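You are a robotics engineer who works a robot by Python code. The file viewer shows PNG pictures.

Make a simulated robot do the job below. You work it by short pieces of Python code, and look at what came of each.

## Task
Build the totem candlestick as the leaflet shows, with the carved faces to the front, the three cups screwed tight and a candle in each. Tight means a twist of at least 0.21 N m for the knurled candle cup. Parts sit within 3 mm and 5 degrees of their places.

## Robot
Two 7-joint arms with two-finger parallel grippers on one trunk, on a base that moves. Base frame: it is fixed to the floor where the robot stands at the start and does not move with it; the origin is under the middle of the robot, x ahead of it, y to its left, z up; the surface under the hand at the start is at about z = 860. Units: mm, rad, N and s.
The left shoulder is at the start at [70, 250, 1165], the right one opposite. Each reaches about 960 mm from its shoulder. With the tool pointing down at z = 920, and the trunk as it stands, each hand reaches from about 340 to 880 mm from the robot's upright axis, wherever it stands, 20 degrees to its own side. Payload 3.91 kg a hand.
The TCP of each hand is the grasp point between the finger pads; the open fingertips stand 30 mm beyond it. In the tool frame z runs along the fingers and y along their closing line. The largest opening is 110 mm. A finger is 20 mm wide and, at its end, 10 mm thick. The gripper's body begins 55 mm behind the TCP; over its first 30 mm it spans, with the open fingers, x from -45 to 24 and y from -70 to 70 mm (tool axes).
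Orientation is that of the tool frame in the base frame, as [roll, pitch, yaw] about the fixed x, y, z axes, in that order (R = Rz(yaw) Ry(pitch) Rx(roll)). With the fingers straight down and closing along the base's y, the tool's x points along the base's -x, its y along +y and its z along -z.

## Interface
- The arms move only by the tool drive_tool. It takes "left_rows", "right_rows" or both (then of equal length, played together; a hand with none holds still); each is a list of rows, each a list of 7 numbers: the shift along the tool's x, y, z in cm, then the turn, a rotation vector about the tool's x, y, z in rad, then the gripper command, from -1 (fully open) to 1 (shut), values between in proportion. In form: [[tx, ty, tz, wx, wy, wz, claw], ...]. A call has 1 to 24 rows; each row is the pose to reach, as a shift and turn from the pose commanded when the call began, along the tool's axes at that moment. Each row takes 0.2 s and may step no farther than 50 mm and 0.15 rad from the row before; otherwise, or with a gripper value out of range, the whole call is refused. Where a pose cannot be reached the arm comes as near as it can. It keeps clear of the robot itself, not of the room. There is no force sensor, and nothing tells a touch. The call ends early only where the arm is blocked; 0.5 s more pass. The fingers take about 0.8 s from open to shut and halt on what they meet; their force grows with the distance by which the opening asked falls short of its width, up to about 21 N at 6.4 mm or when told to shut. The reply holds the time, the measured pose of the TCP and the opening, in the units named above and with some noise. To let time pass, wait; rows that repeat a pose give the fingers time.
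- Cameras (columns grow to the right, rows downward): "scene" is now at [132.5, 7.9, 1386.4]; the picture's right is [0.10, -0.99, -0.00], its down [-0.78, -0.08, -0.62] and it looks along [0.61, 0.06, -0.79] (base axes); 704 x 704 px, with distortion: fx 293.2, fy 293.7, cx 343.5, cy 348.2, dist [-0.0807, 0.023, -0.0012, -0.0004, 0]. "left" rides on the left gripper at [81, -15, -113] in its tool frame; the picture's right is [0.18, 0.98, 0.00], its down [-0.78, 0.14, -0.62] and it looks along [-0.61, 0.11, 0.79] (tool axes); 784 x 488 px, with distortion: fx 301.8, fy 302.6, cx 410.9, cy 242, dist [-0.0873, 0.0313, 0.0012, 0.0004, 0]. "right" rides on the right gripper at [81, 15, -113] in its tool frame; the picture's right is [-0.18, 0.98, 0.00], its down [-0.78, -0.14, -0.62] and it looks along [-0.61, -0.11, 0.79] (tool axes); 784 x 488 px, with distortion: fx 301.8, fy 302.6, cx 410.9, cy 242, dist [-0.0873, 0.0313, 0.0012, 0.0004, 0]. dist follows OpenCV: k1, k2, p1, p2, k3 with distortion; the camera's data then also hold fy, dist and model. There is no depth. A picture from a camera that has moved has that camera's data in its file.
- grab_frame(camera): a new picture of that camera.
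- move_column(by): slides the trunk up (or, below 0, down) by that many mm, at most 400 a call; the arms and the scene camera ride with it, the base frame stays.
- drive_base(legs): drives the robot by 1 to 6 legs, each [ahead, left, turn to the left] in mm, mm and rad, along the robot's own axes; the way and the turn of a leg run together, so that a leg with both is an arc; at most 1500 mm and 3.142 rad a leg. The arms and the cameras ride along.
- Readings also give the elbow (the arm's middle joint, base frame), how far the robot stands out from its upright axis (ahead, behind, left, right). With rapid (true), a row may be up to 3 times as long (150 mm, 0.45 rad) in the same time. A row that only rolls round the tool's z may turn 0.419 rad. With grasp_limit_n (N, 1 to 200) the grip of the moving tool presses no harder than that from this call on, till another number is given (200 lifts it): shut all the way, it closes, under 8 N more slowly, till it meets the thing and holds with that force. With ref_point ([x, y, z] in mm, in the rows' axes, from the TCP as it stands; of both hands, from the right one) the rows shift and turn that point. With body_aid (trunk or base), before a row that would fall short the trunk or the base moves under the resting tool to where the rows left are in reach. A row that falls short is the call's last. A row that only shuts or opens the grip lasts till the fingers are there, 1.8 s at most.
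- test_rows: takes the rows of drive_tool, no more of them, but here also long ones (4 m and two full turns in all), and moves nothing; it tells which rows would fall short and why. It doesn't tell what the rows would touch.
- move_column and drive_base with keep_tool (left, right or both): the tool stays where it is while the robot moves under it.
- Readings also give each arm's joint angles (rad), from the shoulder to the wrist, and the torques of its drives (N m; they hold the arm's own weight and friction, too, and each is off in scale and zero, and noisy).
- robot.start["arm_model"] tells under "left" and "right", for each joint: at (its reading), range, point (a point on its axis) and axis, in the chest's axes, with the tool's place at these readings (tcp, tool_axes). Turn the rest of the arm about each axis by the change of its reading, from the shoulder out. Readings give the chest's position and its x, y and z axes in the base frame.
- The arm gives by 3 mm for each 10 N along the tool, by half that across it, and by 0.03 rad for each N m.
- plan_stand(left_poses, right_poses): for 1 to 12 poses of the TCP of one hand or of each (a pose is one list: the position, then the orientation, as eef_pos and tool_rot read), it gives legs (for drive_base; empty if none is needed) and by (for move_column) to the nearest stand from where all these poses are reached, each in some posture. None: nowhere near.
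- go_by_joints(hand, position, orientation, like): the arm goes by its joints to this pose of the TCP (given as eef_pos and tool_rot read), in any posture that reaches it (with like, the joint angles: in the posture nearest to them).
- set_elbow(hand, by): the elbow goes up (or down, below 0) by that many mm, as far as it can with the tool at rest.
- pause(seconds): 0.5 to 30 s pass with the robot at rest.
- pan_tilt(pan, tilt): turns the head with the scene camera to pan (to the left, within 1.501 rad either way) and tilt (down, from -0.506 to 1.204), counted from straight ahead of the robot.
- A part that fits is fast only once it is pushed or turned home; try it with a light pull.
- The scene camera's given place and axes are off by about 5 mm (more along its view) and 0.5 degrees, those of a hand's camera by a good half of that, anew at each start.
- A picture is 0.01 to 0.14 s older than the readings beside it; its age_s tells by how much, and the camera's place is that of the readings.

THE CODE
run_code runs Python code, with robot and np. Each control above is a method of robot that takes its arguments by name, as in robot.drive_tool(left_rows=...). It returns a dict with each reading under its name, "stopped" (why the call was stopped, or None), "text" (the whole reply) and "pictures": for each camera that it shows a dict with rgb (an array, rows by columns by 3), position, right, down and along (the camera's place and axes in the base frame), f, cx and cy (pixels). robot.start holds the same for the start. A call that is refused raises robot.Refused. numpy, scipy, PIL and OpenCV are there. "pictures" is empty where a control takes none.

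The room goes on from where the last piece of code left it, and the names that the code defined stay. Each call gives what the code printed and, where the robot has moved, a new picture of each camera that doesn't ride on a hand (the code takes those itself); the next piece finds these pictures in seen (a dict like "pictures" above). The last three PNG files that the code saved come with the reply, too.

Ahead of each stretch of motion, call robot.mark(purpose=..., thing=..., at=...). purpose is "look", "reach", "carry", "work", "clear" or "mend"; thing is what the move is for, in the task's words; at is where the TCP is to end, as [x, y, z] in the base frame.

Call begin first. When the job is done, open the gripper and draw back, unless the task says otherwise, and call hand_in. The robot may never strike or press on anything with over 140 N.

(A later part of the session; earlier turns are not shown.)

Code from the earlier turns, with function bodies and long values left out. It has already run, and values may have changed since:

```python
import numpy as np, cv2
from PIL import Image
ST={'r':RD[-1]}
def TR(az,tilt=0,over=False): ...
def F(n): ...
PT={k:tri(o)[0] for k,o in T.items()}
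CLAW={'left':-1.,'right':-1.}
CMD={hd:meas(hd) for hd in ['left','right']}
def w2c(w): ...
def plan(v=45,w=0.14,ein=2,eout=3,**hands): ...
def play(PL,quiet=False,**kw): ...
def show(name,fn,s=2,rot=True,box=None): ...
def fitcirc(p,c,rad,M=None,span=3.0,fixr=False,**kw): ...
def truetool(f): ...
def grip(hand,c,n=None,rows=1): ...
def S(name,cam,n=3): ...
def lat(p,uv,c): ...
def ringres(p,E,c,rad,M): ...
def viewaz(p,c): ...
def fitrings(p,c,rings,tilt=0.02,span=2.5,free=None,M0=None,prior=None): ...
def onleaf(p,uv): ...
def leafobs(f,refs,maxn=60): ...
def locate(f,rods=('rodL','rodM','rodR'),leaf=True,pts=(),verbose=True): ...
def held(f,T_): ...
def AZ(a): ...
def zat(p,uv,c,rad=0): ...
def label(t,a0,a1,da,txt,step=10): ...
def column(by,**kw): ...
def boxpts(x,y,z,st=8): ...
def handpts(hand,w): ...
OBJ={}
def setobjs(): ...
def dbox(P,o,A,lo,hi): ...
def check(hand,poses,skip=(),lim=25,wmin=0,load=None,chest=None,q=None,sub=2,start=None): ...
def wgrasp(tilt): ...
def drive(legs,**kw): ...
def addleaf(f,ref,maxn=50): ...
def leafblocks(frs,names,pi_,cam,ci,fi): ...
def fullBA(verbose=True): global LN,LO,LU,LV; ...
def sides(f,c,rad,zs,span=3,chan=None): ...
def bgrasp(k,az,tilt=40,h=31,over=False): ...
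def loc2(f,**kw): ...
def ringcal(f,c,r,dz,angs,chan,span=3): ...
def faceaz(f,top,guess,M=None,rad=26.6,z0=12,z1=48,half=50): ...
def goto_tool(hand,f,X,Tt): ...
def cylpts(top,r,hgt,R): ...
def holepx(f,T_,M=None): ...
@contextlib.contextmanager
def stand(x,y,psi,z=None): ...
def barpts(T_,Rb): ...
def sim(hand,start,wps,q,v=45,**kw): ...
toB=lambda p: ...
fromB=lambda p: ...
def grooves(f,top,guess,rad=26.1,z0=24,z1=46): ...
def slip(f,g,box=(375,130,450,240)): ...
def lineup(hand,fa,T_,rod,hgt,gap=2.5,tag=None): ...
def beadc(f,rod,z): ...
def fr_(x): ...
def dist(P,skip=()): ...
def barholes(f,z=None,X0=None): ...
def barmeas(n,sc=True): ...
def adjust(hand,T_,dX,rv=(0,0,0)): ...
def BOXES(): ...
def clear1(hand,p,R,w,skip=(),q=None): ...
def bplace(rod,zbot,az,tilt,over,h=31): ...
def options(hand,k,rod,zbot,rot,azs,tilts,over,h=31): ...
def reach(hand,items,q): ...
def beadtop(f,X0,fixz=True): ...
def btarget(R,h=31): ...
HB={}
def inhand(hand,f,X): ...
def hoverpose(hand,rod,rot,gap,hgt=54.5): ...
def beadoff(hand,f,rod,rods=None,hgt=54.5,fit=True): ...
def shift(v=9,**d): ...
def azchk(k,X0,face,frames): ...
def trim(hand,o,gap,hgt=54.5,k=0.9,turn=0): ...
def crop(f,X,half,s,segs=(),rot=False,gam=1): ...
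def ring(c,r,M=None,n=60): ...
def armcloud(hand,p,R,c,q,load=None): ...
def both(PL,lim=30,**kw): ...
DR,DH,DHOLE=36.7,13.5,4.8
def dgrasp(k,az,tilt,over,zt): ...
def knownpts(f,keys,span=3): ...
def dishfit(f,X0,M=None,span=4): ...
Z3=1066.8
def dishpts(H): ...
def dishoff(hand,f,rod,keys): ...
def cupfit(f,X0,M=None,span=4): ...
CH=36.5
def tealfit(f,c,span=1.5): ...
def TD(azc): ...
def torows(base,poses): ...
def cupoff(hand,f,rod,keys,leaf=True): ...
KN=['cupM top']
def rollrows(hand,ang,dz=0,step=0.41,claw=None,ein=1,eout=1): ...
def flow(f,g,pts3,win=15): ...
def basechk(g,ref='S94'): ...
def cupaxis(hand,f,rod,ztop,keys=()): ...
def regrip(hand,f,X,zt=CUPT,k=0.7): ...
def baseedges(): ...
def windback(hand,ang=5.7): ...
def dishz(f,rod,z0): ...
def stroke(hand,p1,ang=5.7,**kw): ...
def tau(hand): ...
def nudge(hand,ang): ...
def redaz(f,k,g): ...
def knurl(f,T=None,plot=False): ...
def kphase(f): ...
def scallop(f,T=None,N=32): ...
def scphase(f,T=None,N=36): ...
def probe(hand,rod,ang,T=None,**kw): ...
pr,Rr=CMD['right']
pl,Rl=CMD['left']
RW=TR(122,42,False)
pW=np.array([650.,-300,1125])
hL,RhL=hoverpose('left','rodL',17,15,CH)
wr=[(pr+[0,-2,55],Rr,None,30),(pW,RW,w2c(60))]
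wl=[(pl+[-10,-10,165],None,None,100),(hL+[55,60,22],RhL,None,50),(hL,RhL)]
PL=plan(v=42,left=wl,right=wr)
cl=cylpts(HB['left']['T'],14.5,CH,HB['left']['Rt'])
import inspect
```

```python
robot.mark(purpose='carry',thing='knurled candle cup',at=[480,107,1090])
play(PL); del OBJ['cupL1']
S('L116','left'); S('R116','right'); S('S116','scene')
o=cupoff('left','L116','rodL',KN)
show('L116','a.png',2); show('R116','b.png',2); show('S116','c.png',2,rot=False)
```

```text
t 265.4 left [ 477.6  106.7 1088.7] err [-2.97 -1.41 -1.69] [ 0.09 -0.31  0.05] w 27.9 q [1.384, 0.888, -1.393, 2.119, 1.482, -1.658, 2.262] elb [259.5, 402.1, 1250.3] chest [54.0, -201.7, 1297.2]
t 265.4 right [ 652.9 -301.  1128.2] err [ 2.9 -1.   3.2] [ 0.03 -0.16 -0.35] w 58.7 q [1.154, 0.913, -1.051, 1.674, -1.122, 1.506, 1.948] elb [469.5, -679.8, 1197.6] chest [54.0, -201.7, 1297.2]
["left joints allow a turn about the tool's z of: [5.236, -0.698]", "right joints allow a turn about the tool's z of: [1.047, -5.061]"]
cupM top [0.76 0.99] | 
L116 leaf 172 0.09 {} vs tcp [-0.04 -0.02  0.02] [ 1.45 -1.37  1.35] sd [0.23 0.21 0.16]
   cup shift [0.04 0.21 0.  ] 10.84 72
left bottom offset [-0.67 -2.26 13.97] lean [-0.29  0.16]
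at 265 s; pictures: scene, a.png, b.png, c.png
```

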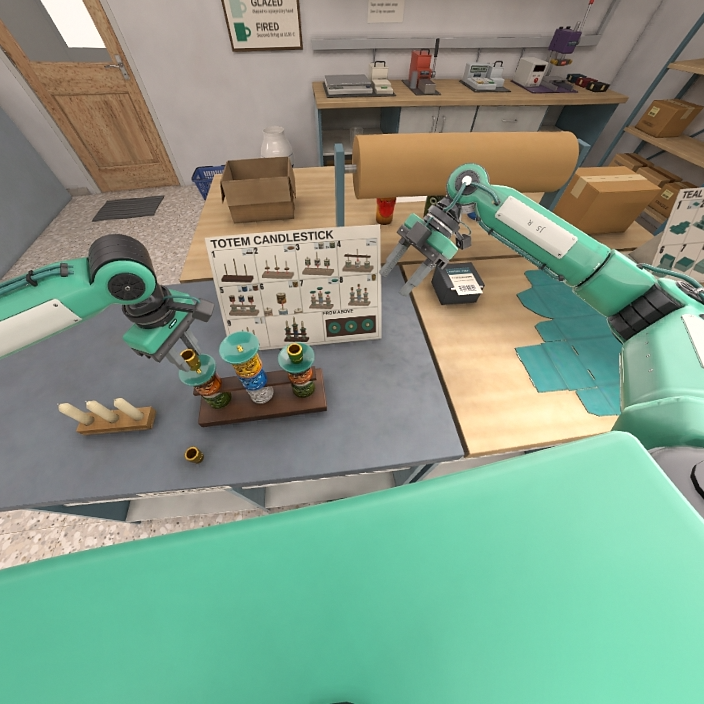

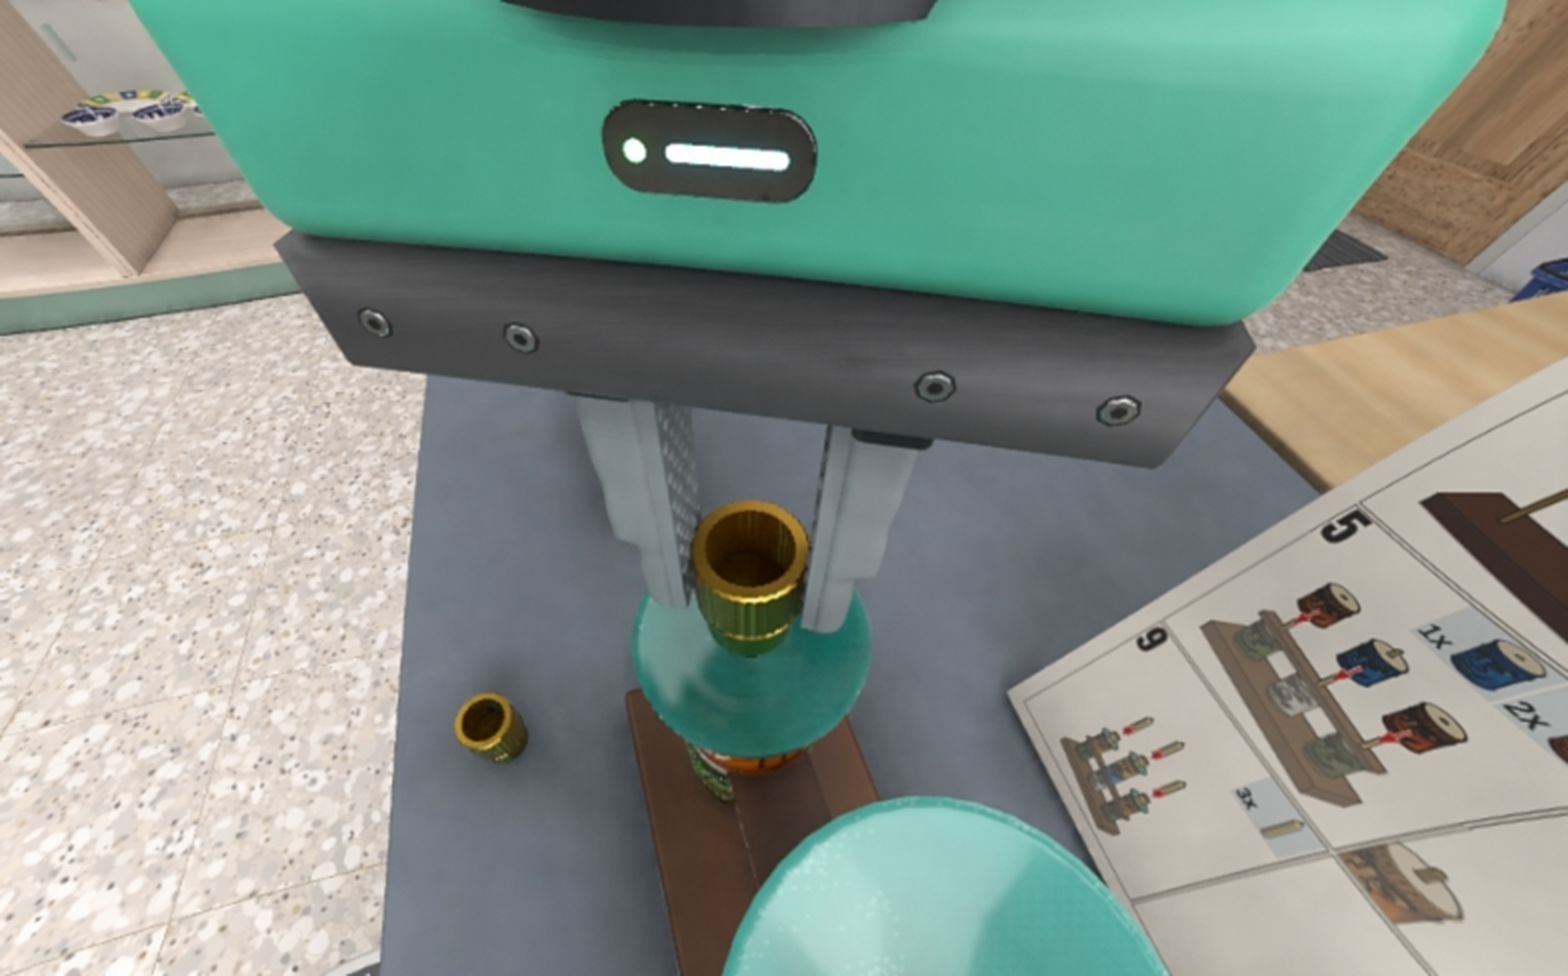

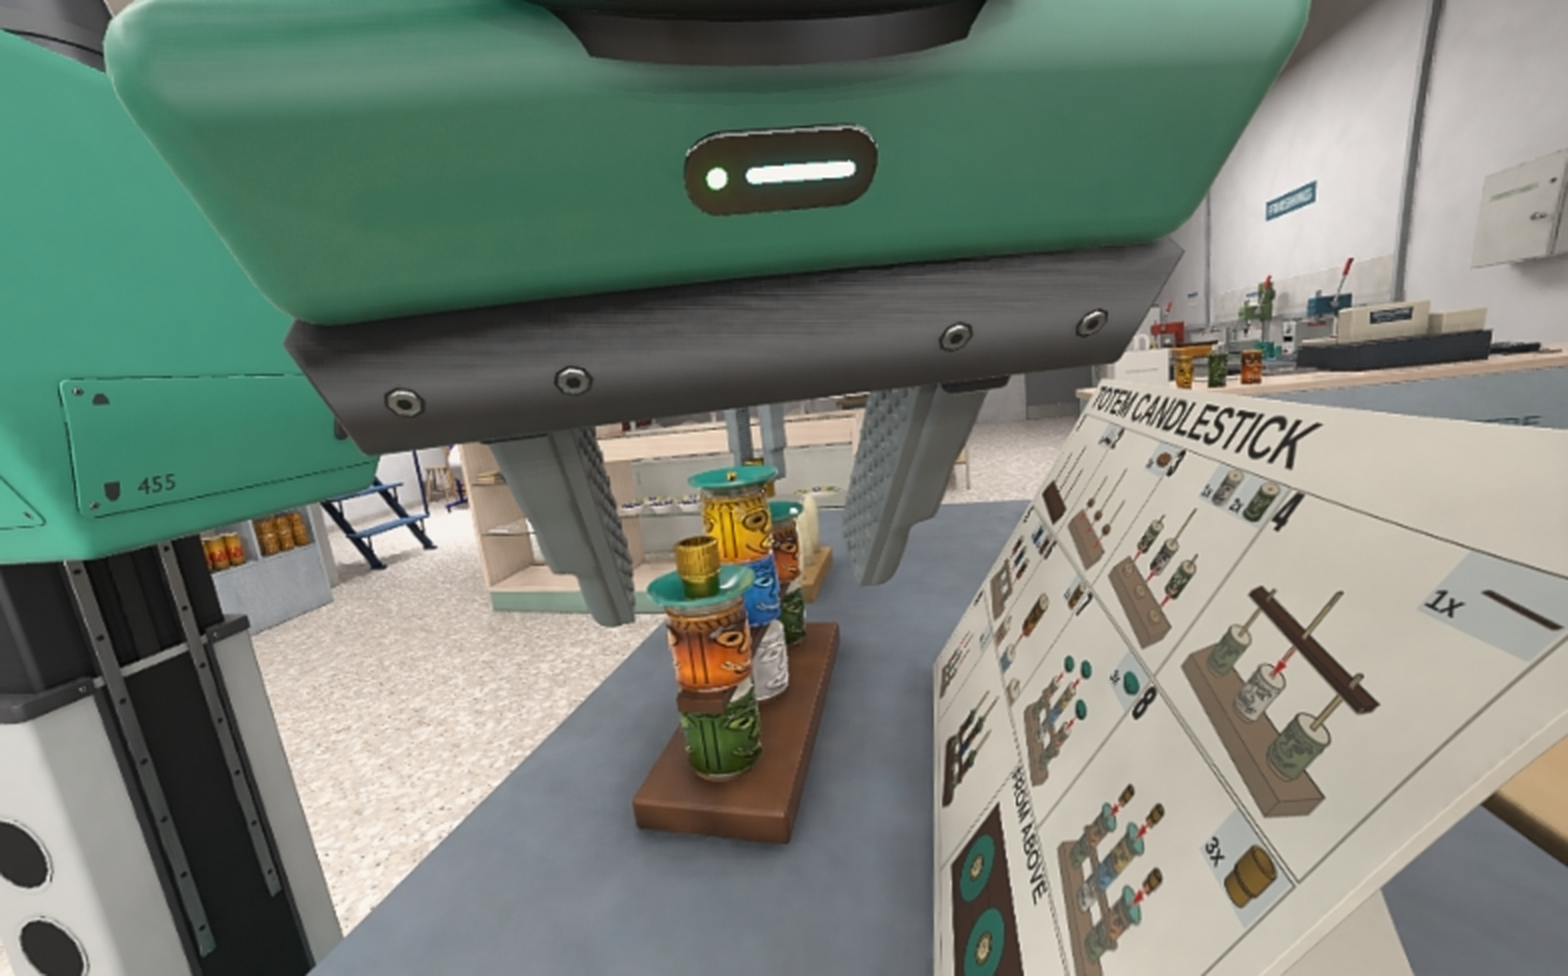

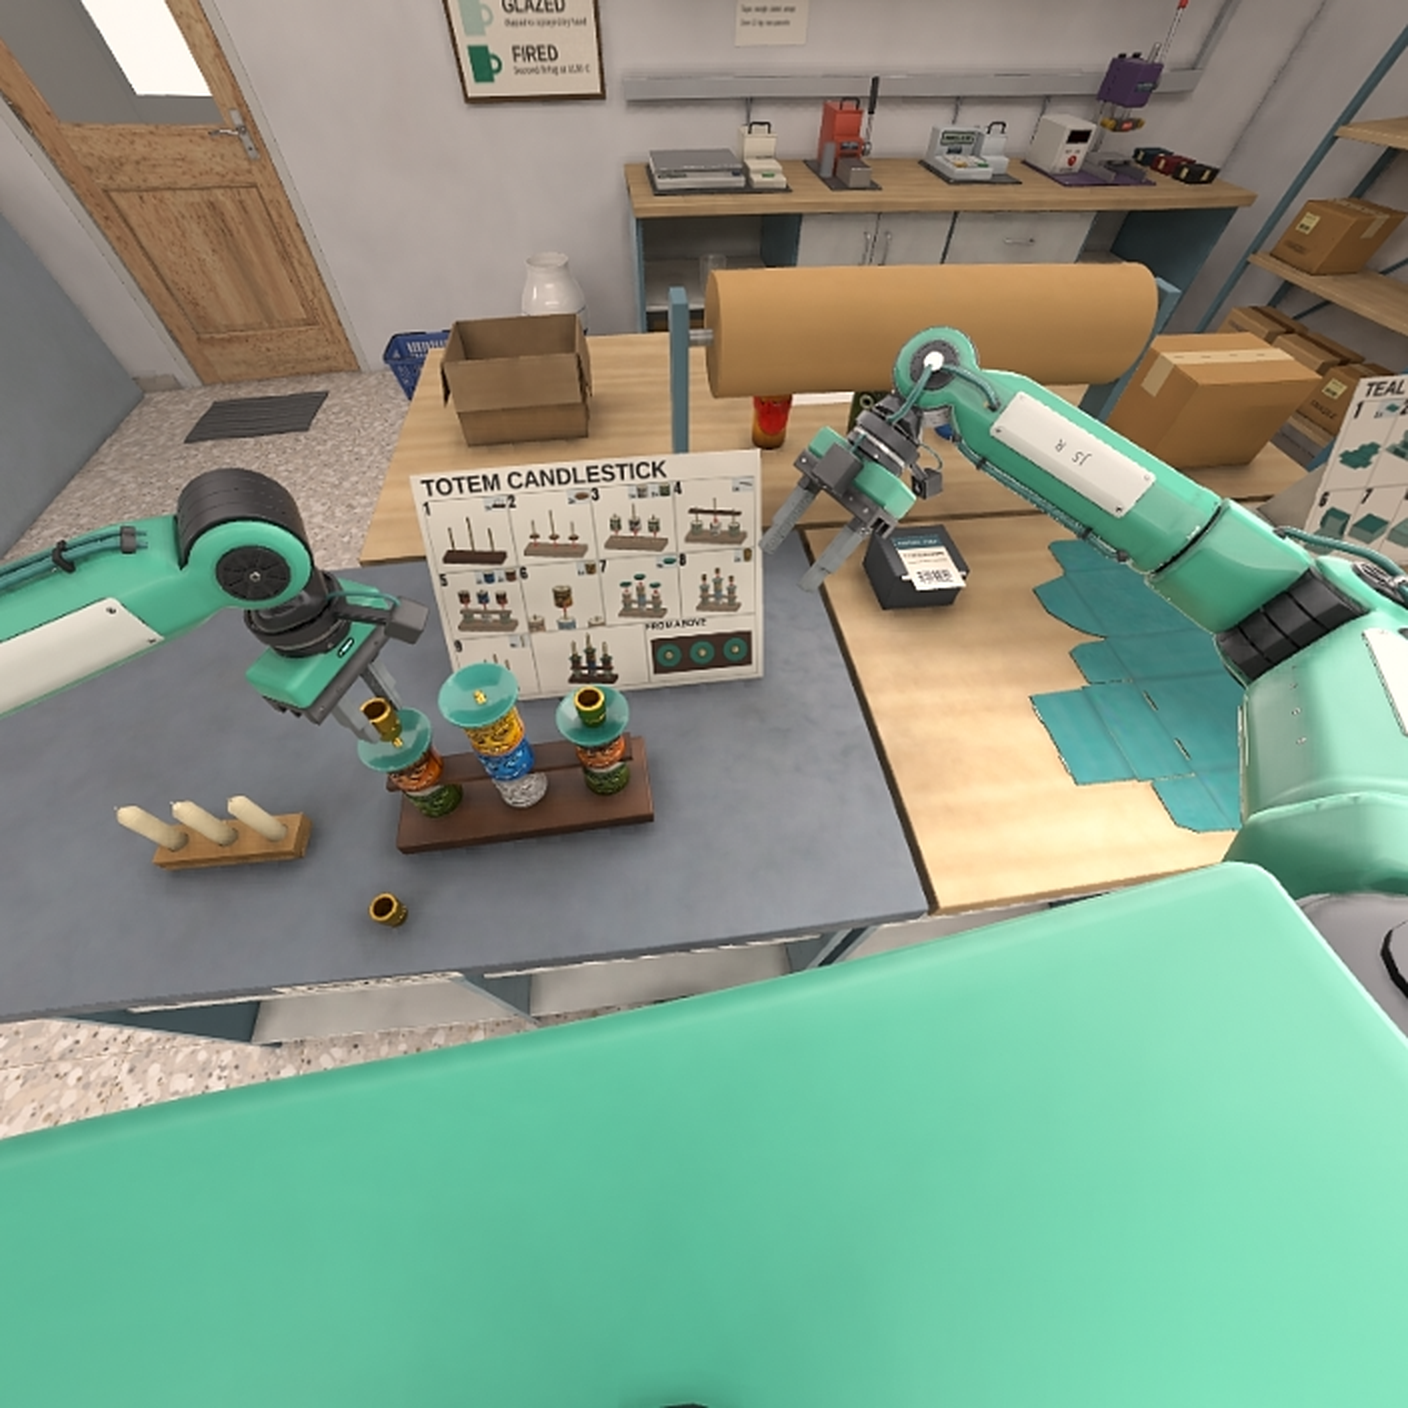

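```python
print({k:v for k,v in PT.items()})
p=F('L116')
for rod,z in (('rodL',1012.3+13.5),('rodM',1066.8+13.5)):
    X0=np.r_[PT[rod+' top'][:2],z]
    a=fitcirc(p,X0,36.7,span=3,n=120,chan=(1,0,0))
    if a: print(rod,(a['c']-X0).round(2),round(a['r'],2),a['n'],round(a['rms'],2))
locate('S116',rods=(),pts=knownpts('S116',KN))
t,Rt=truetool('L116'); X=t+Rt@HB['left']['T']
a=fitcirc(F('S116'),X,10.85,span=1.5,n=72,chan=(0.5,0.5,0)); print('scene cup',(a['c']-X).round(2),a['r'],a['n'])
im1=crop('S116',PT['rodL top']+[0,0,15],30,12,segs=[ring(X,14.2),ring(X-[0,0,CH],10),ring(PT['rodL top'],3.8,n=16)])
im2=crop('L116',PT['rodL top']+[0,0,10],72,5,segs=[ring(X,14.2),ring(PT['rodL top'],3.8,n=16),ring(np.r_[PT['rodL top'][:2],1025.8],36.7)],rot=True)
Image.fromarray(np.hstack([im1,im2])).save('a.png')
im1=crop('S116',PT['rodM top']-[0,0,100],90,5)
im2=crop('R116',PT['rodR top']-[0,0,50],90,5,rot=True)
Image.fromarray(np.hstack([im1,im2])).save('b.png')
```

```text
{'redL top': array([543.8 , 302.35, 913.95]), 'yellow top': array([509.4 , 390.21, 913.9 ]), 'dishL1 hole': array([675.59, 220.96, 863.97]), 'cupL1 top': array([657.44, 314.42, 895.86]), 'rodL base': array([480.48, 107.93, 884.44]), 'rodL top': array([ 479.97,  107.42, 1027.14]), 'rodM base': array([496.7 ,   9.33, 884.44]), 'rodM top': array([ 496.27,    8.94, 1082.22]), 'rodR base': array([512.92, -89.27, 884.44]), 'rodR top': array([ 512.58,  -89.52, 1027.22]), 'redR top': array([ 538.53, -241.96,  913.89]), 'green1 top': array([ 422.06, -230.05,  913.88]), 'blue top': array([380.85, -66.67, 913.82]), 'washer1': array([ 443.02, -335.74,  865.22]), 'washer2': array([ 675.79, -351.32,  865.18]), 'dishR hole': array([ 562.33, -341.99,  864.17]), 'cupR top': array([ 774.36, -337.28,  895.81]), 'leaf BL': array([632.9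 , 125.98, 862.77]), 'leaf BR': array([ 687.24, -290.35,  862.77]), 'leaf TL': array([ 778.9 ,  143.83, 1124.61]), 'base farL': array([525.07, 165.86, 884.42]), 'base farR': array([ 573.65, -127.18,  884.42]), 'base nearR': array([ 467.31, -146.  ,  884.43]), 'base nearL': array([420.91, 146.26, 884.42]), 'candle3 tip': array([416.54, 415.83, 978.79]), 'candle2 tip': array([424.36, 354.36, 979.3 ]), 'white top': array([350.2 , 262.38, 913.87]), 'dishL2 hole': array([330.01, 370.21, 864.07]), 'cupM top': array([348.98, 136.68, 895.91]), 'green2 top': array([ 854.99, -331.53,  913.79]), 'washer3': array([890.5,  85. , 865.3]), 'pl0': array([630.61, 126.34, 863.73]), 'pl1': array([ 685.39, -290.76,  863.59]), 'pl2': array([ 807.07,  -62.72, 1124.08]), 'barL': array([910.15, -39.26, 867.3 ]), 'barM': array([ 923.26, -138.69,  867.3 ]), 'barR': array([ 936.34, -238.01,  867.3 ]), 'discL': array([ 480.9,  107.8, 1012.2]), 'discR': array([ 513.1,  -89.7, 1012.2])}
rodL [-0.03  0.38  0.  ] 36.78 56 0.23
rodM [ 0.09 -0.75  0.  ] 37.46 24 0.19
cupM top [0.03 0.14] | 
S116 leaf 56 0.05 {} vs tcp [ 0. -0.  0.] [ 0.    0.04 -0.01] sd [0.24 0.22 0.24]
scene cup [ 0.22 -0.72  0.  ] 10.111893807332368 66
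at 265 s; pictures: a.png, b.png
```

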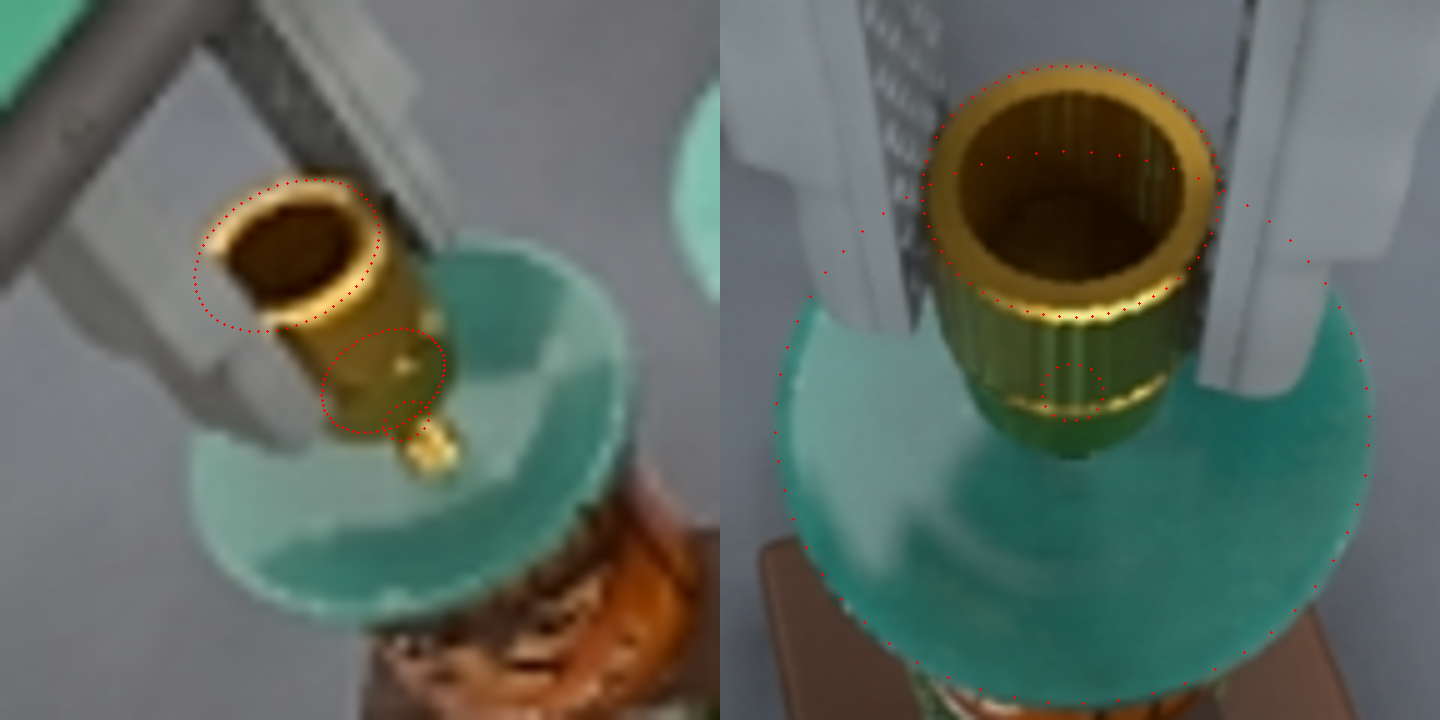

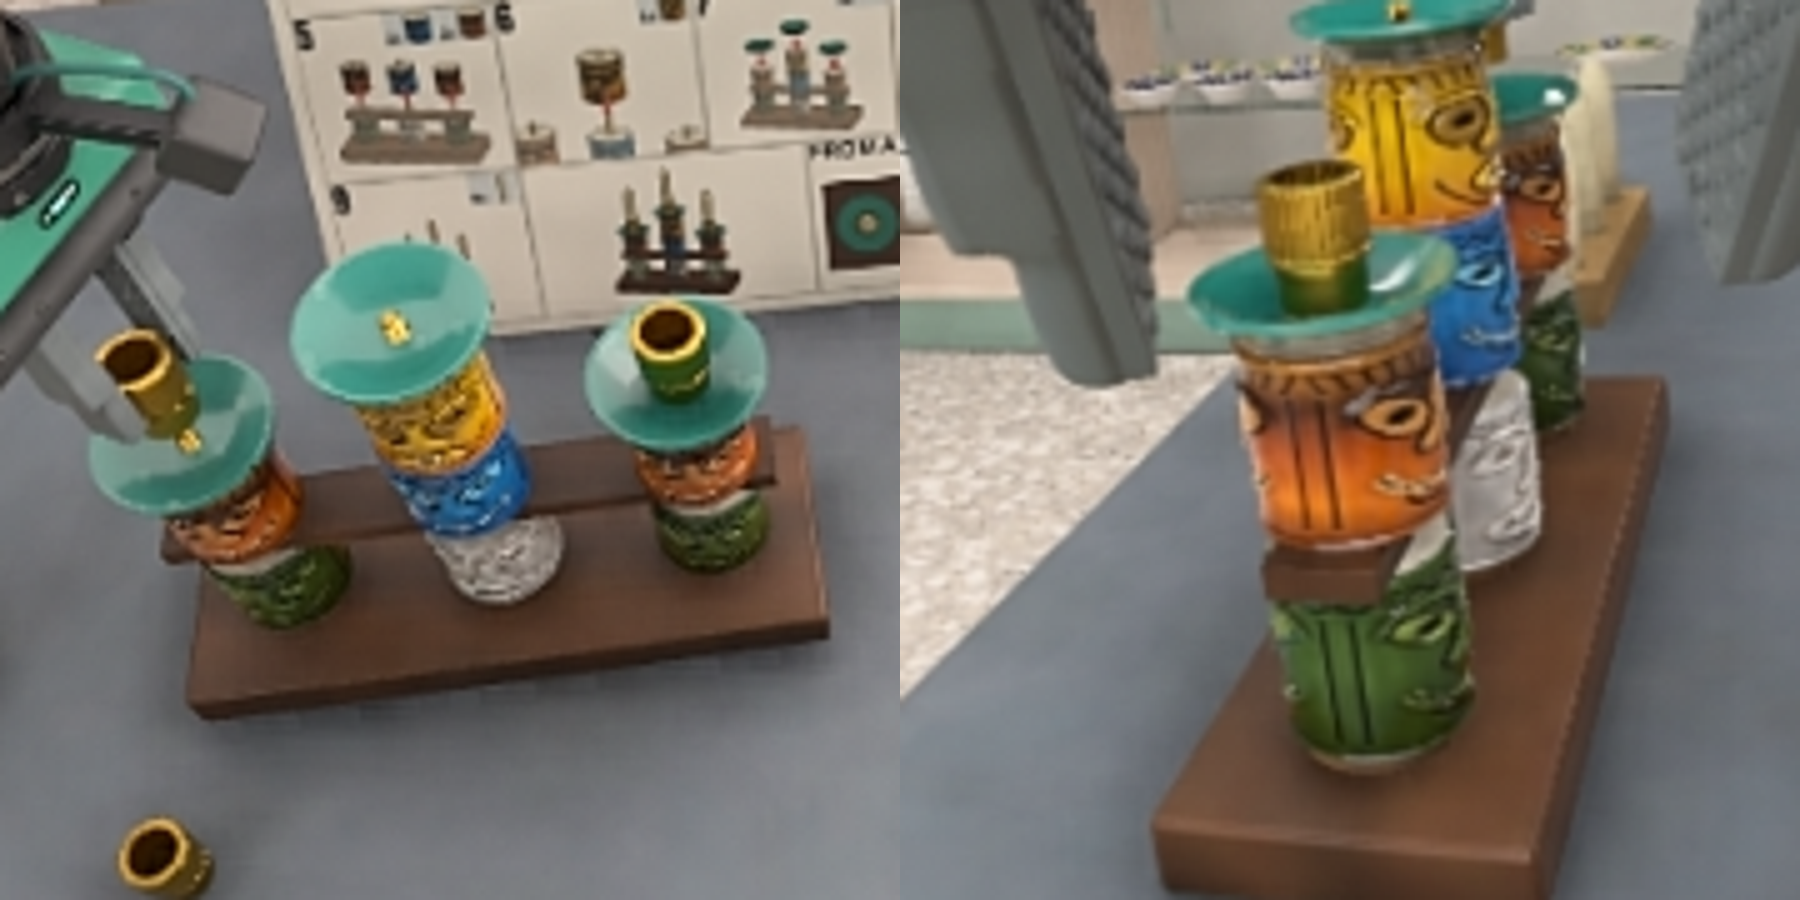

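```python
print(DR, dishz('L116','rodL',1025.8), dishz('L116','rodM',1080.3))
print(dishz('S116','rodL',1025.8), dishz('S116','rodM',1080.3), dishz('S116','rodR',1025.8))
print(dishz('S114','rodL',1025.8), dishz('S114','rodM',1080.3))
for ch in [(0.5,-0.5,0),(1,0,0),(0.33,0.33,0.33),(0.5,0,0.5)]:
    X0=np.r_[PT['rodL top'][:2],1025.8]
    a=fitcirc(p,X0,DR,span=2,n=180,chan=ch,fixr=True); print(ch,(a['c']-X0).round(2),a['n'],round(a['rms'],2))
X0=np.r_[PT['rodL top'][:2],1025.8]
Image.fromarray(crop('L116',X0,72,10,segs=[ring(X0+[-0.3,-0.35,0],DR,n=90)],rot=True)).save('a.png')
```

```text
36.7 (array([ 0.12, -0.26,  0.  ]), np.float64(36.97), 73) (array([ 1.02, -0.14,  0.  ]), np.float64(37.22), 49)
(array([-0.55, -1.22,  0.  ]), np.float64(36.94), 76) (array([ 0.76, -0.45,  0.  ]), np.float64(37.19), 113) (array([-0.14, -0.42,  0.  ]), np.float64(37.56), 98)
(array([ 0.16, -0.45,  0.  ]), np.float64(37.07), 112) (array([ 0.85, -0.26,  0.  ]), np.float64(37.15), 112)
(0.5, -0.5, 0) [ 0.09 -0.62  0.  ] 92 0.21
(1, 0, 0) [0.01 0.33 0.  ] 78 0.22
(0.33, 0.33, 0.33) [-0.    1.11  0.  ] 31 0.23
(0.5, 0, 0.5) [-0.02  0.66  0.  ] 61 0.22
at 265 s; pictures: a.png
```

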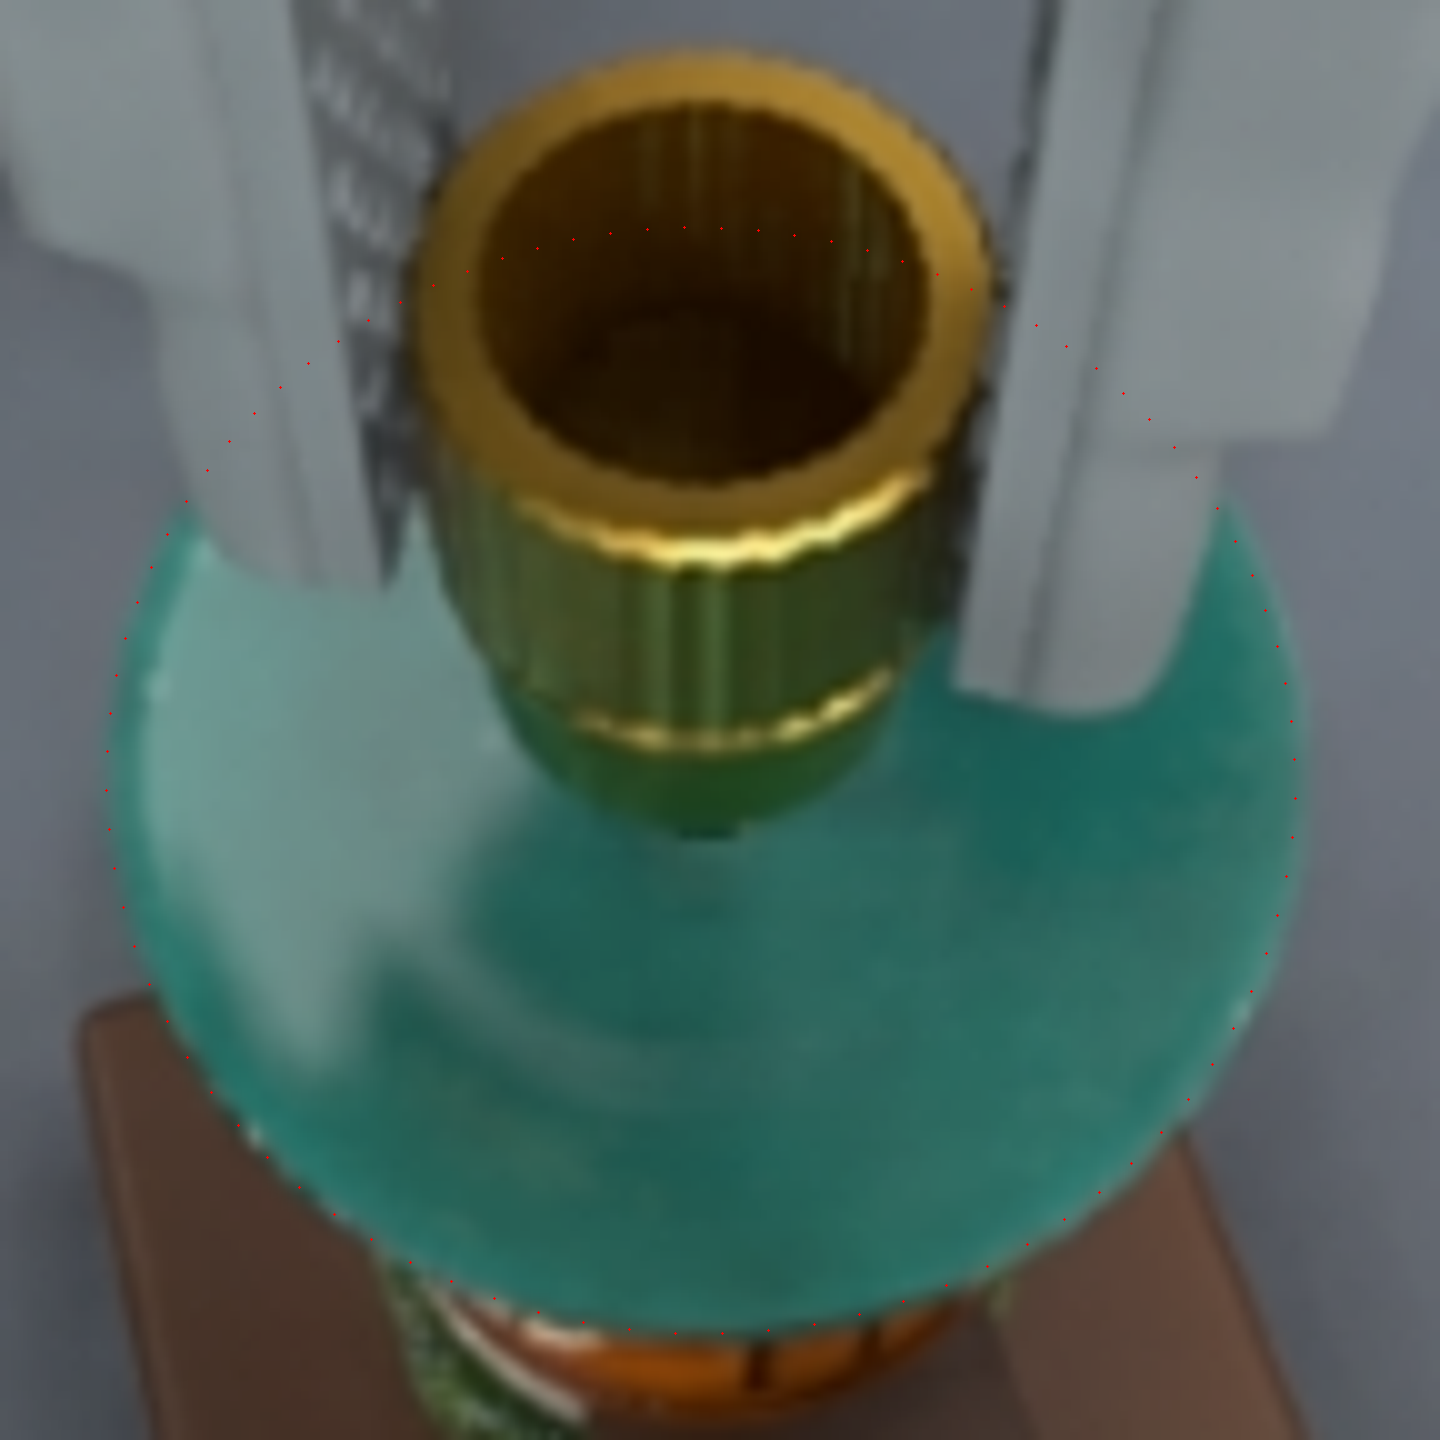

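```python
off,ax=o; off=np.array([-0.75,-2.2,13.97])
robot.mark(purpose='carry',thing='knurled candle cup',at=[480,107.4,1072])
p1,R1=trim('left',(off,ax),1.5,hgt=CH,k=0.95)
play(plan(v=9,ein=1,eout=1,left=[(p1,R1)]))
S('L117','left'); o=cupoff('left','L117','rodL',KN)
print(dishz('L117','rodL',1025.8), dishz('L117','rodM',1080.3))
```

```text
t 266.3 left [ 479.3  108.7 1079.1] err [-2.22 -1.36  1.18] [-0.07 -0.59  0.05] w 27.9 q [1.363, 0.892, -1.403, 2.114, 1.457, -1.642, 2.253] elb [257.9, 403.4, 1246.2] chest [54.1, -201.6, 1297.2]
["left joints allow a turn about the tool's z of: [5.236, -0.698]"]
cupM top [0.91 1.54] | 
L117 leaf 178 0.08 {} vs tcp [-0.05 -0.03  0.03] [ 0.54 -0.9  -1.12] sd [0.24 0.21 0.16]
   cup shift [0.03 0.21 0.  ] 10.84 72
left bottom offset [0.15 0.16 1.88] lean [-0.3   0.18]
(array([-0.09, -0.25,  0.  ]), np.float64(36.94), 74) (array([ 0.8 , -0.12,  0.  ]), np.float64(37.29), 45)
at 266 s; pictures: scene
```

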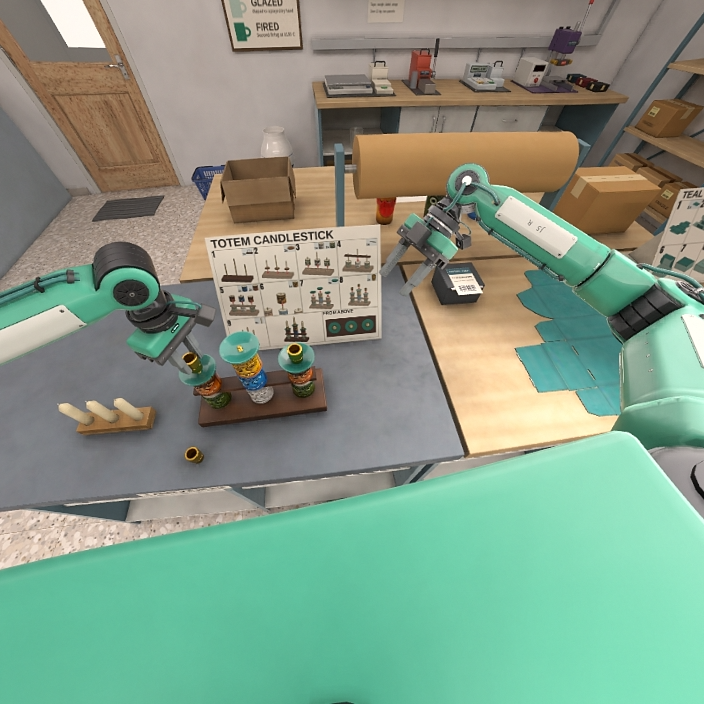

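```python
robot.mark(purpose='carry',thing='knurled candle cup',at=[480,107.4,1071])
shift(v=4,left=[-0.1,-0.2,-6.8])
S('L118','left'); o=cupoff('left','L118','rodL',KN)
X=cupaxis('left','L118','rodL',1059,KN); print(ST['r']['left_joint torques'])
```

```text
t 267.2 left [ 479.3  106.3 1070.6] err [-2.12 -3.56 -0.52] [-0.06 -0.59  0.28] w 27.9 q [1.353, 0.89, -1.408, 2.114, 1.443, -1.634, 2.253] elb [252.6, 406.7, 1243.4] chest [53.9, -201.6, 1297.2]
["left joints allow a turn about the tool's z of: [5.236, -0.698]"]
cupM top [ 0.13 -1.45] | 
L118 leaf 177 0.07 {} vs tcp [-0.   -0.   -0.09] [-0.01  0.4   1.08] sd [0.21 0.25 0.15]
   cup shift [0.03 0.21 0.  ] 10.83 72
left bottom offset [-0.3  -0.8  -4.35] lean [-0.28  0.13]
cupM top [ 0.26 -0.52] | 
L118 leaf 177 0.08 {} vs tcp [ 0.  -0.  -0.1] [0.01 0.4  1.06] sd [0.21 0.25 0.15]
L118 cup top z 1058.41 side miss [-0.34  0.05] r 10.91 72 | rod in tool [-0.77  0.09 13.26] lean [0.07 0.1 ]
[18.4, 1.51, 8.55, 0.43, 0.02, 0.07, -0.17]
at 267 s; pictures: scene
```

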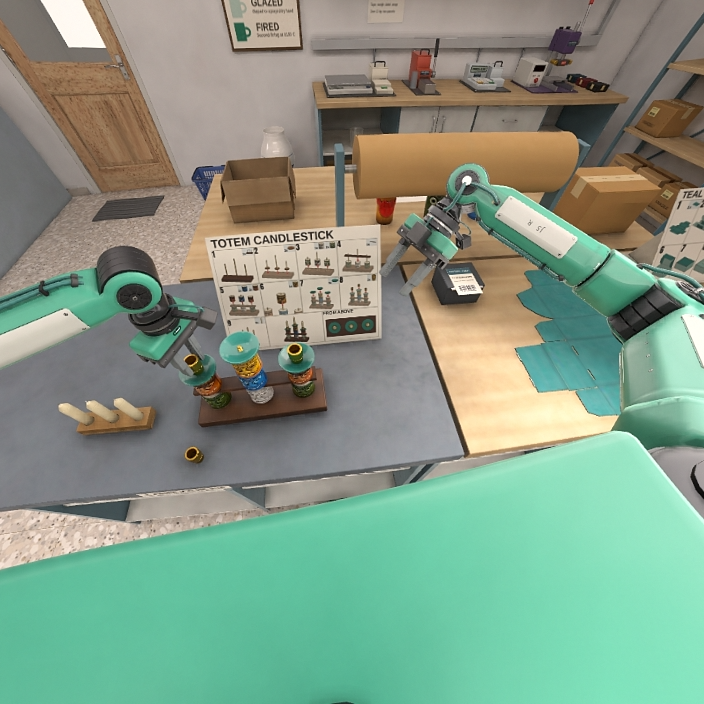

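```python
rows=rollrows('left',5.1,5.1/6.283*1.25,claw=1.0)
ok=both({'left':rows},lim=35,left=dict(skip=('rodL',)))
if ok:
    robot.mark(purpose='work',thing='knurled candle cup',at=[480,107.4,1070])
    play({'left':rows})
    S('L119','left'); X=cupaxis('left','L119','rodL',1058,KN); print('tau',tau('left'))
    show('L119','a.png',1.5)
```

```text
left ik err 0.0 q [ 1.46  0.9  -1.55  2.09  1.49 -1.56 -2.86] elbow [ 260.  405. 1269.] | finger-dish2L 13@13, finger-red2L 28@13
arms apart 316 @ 13 | 14 every row is in reach
t 270.5 left [ 478.6  107.4 1070.3] err [-2.81 -2.47  0.19] [ 0.17 -0.35 -0.02] w 27.9 q [1.454, 0.894, -1.543, 2.108, 1.471, -1.557, -2.84] elb [259.6, 407.4, 1272.0] chest [52.7, -200.0, 1301.5]
["left joints allow a turn about the tool's z of: [0.175, -5.76]"]

L119 leaf 0  {} vs tcp [-0.01  0.01  0.02] [ 0.12 -0.28 -0.17] sd [0.78 0.81 0.79]
L119 cup top z 1059.61 side miss [-0.44 -0.73] r 10.67 63 | rod in tool [ 0.95 -0.23 10.51] lean [-0.18  0.32]
tau 0.05499999999999999
at 270 s; pictures: scene, a.png
```

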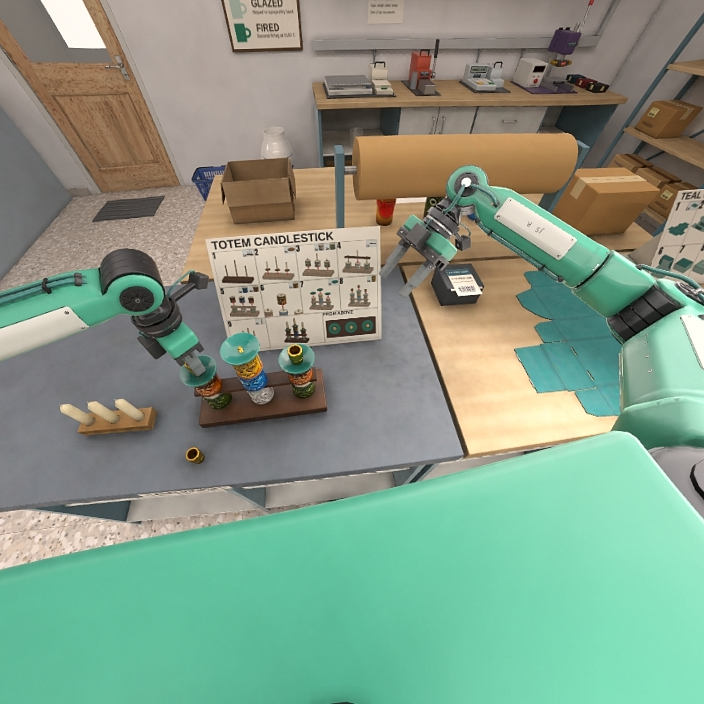

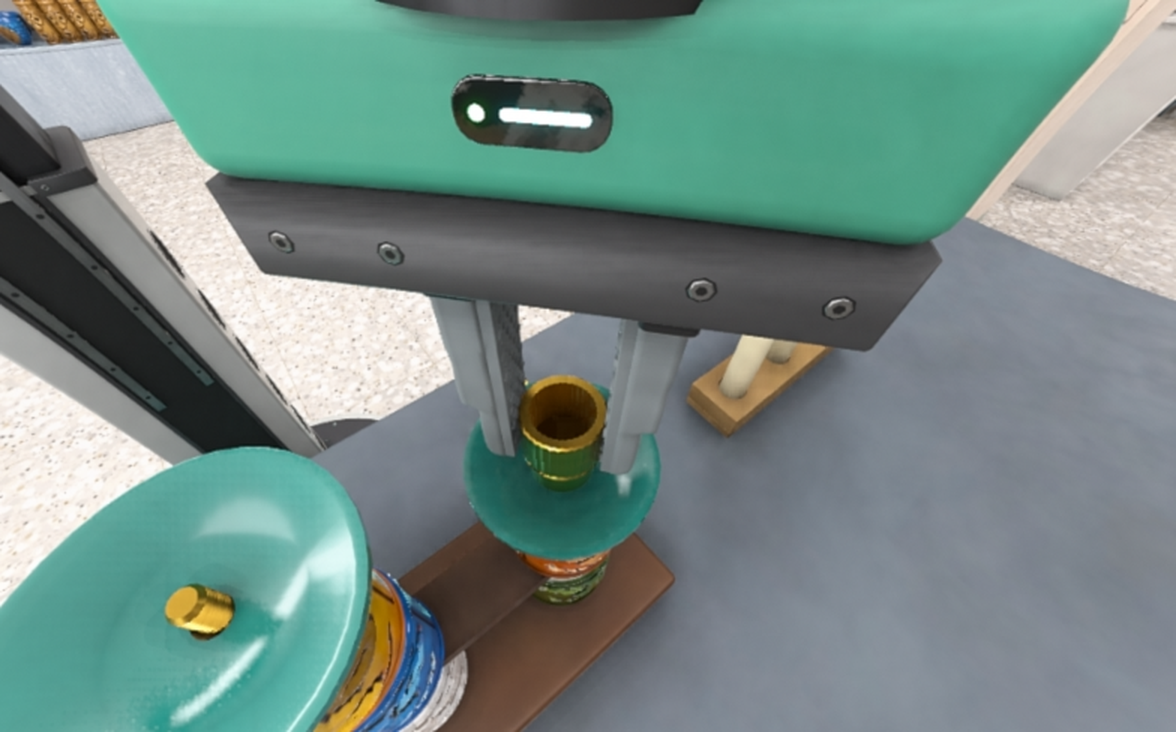

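```python
robot.mark(purpose='work',thing='knurled candle cup',at=[480,107.4,1070])
windback('left',5.7)
S('L120','left'); X=cupaxis('left','L120','rodL',1058,KN); print(dishz('L120','rodL',1025.8), dishz('L120','rodM',1080.3))
show('L120','a.png',1.5)
```

```text
t 274.6 q7 2.85 tau7 -0.15 elb [256.7, 404.9, 1234.0]
cupM top [0.7  0.13] | 
L120 leaf 18 0.1 {} vs tcp [ 0.    0.   -0.01] [ 1.17 -0.27  0.45] sd [0.27 0.2  0.26]
L120 cup top z 1058.28 side miss [-0.7  -0.35] r 10.85 71 | rod in tool [-0.83  1.01 12.07] lean [-0.    0.12]
(array([-0.38, -0.39,  0.  ]), np.float64(37.05), 56) (array([-0.08, -0.62,  0.  ]), np.float64(37.27), 46)
at 275 s; pictures: scene, a.png
```

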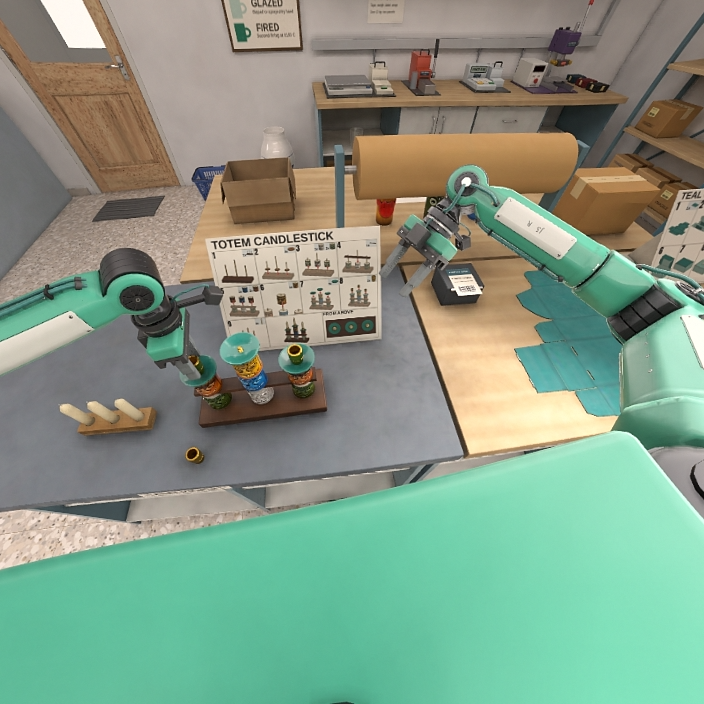

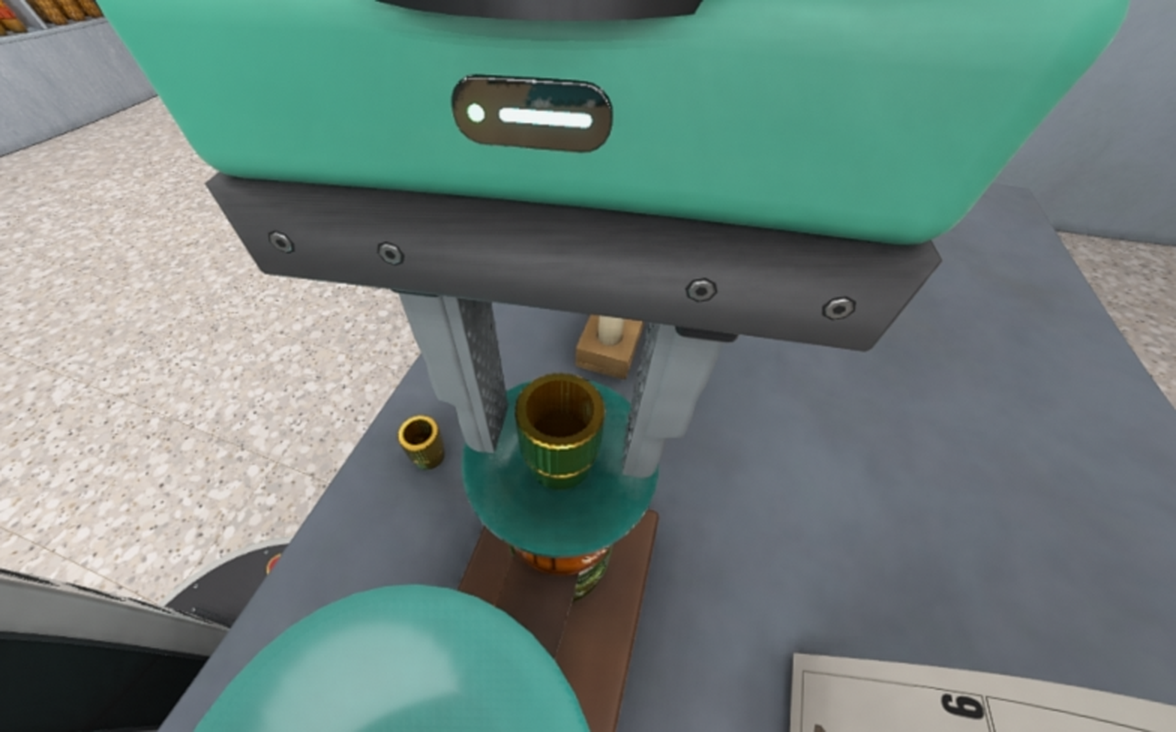

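```python
ZL=[(5.1,X[2])]
robot.mark(purpose='work',thing='knurled candle cup',at=[480,107.4,1069])
p1=regrip('left','L120',X); print(p1-CMD['left'][0])
stroke('left',p1,5.7); print('tau',tau('left')); S('L121','left')
if abs(tau('left'))<0.15 and not ST['r']['stopped']:
    windback('left',5.7)
    S('L122','left'); X=cupaxis('left','L122','rodL',1057,KN); print(dishz('L122','rodL',1025.8), dishz('L122','rodM',1080.3)); ZL.append((10.8,X[2]))
```

```text
[-0.85  0.36 -0.06]
t 279.0 q7 -2.838 tau [18.47, 0.95, 8.58, -0.57, -0.21, 0.12, -0.18] w 27.5 err [-0.06 -0.45  0.22]
tau 0.024999999999999994
t 282.9 q7 2.855 tau7 -0.12 elb [254.4, 403.0, 1233.0]
cupM top [-0.62  1.01] | 
L122 leaf 15 0.09 {} vs tcp [-0.05 -0.03 -0.02] [ 0.41 -1.52 -0.3 ] sd [0.34 0.27 0.38]
L122 cup top z 1055.96 side miss [0.2 0.1] r 10.92 71 | rod in tool [-0.13  0.08 12.36] lean [-0.47  0.1 ]
(array([ 0.77, -0.5 ,  0.  ]), np.float64(36.96), 56) (array([ 1.28, -0.4 ,  0.  ]), np.float64(37.05), 45)
at 283 s; pictures: scene
```

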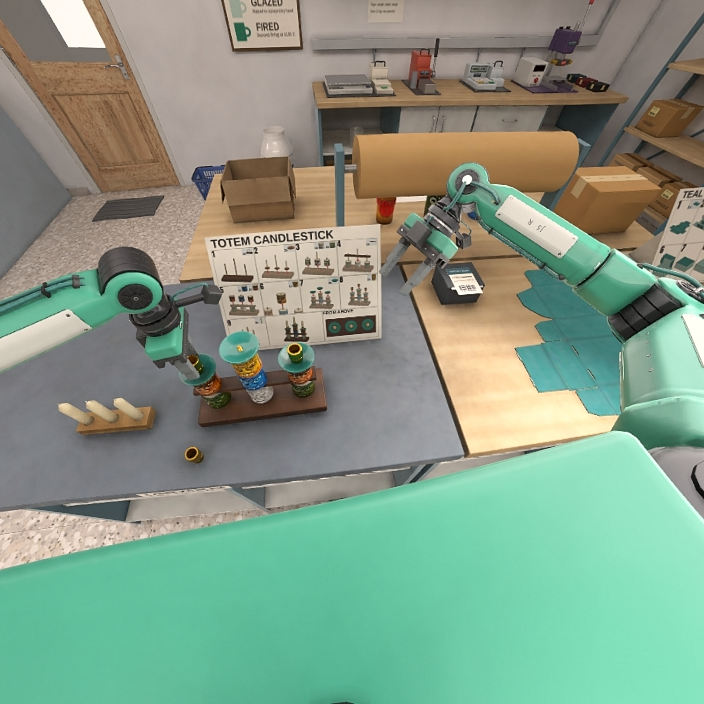

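```python
robot.mark(purpose='work',thing='knurled candle cup',at=[480,107.4,1068])
p1=regrip('left','L122',X); print(p1-CMD['left'][0])
stroke('left',p1,5.7); print('tau',tau('left')); S('L123','left')
if abs(tau('left'))<0.15 and not ST['r']['stopped']:
    windback('left',5.7)
    S('L124','left'); X=cupaxis('left','L124','rodL',1055.7,KN); print(dishz('L124','rodL',1025.8), dishz('L124','rodM',1080.3)); ZL.append((16.5,X[2]))
    S('S124','scene'); basechk('S124')
```

```text
[-0.08  0.07 -0.36]
t 287.2 q7 -2.836 tau [19.25, 0.6, 9.15, -0.55, -0.04, -0.1, -0.16] w 28.1 err [ 0.16 -0.27  0.27]
tau 0.0050000000000000044
t 291.0 q7 2.85 tau7 -0.16 elb [256.0, 405.3, 1235.7]
cupM top [0.41 0.58] | 
L124 leaf 12 0.05 {} vs tcp [-0.01 -0.   -0.01] [ 0.64 -0.76  0.1 ] sd [0.31 0.22 0.33]
L124 cup top z 1055.61 side miss [-0.63 -0.32] r 10.91 71 | rod in tool [ 0.41  0.16 12.68] lean [-0.35  0.06]
(array([-0.36, -0.49,  0.  ]), np.float64(37.13), 57) (array([ 0.09, -0.91,  0.  ]), np.float64(37.27), 44)
base px [[-0.18000000715255737, 0.07000000029802322], [-0.25, 0.05999999865889549], [0.10000000149011612, 0.3400000035762787], [-14.380000114440918, 8.470000267028809], [0.09000000357627869, -0.11999999731779099]]
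at 291 s; pictures: scene
```

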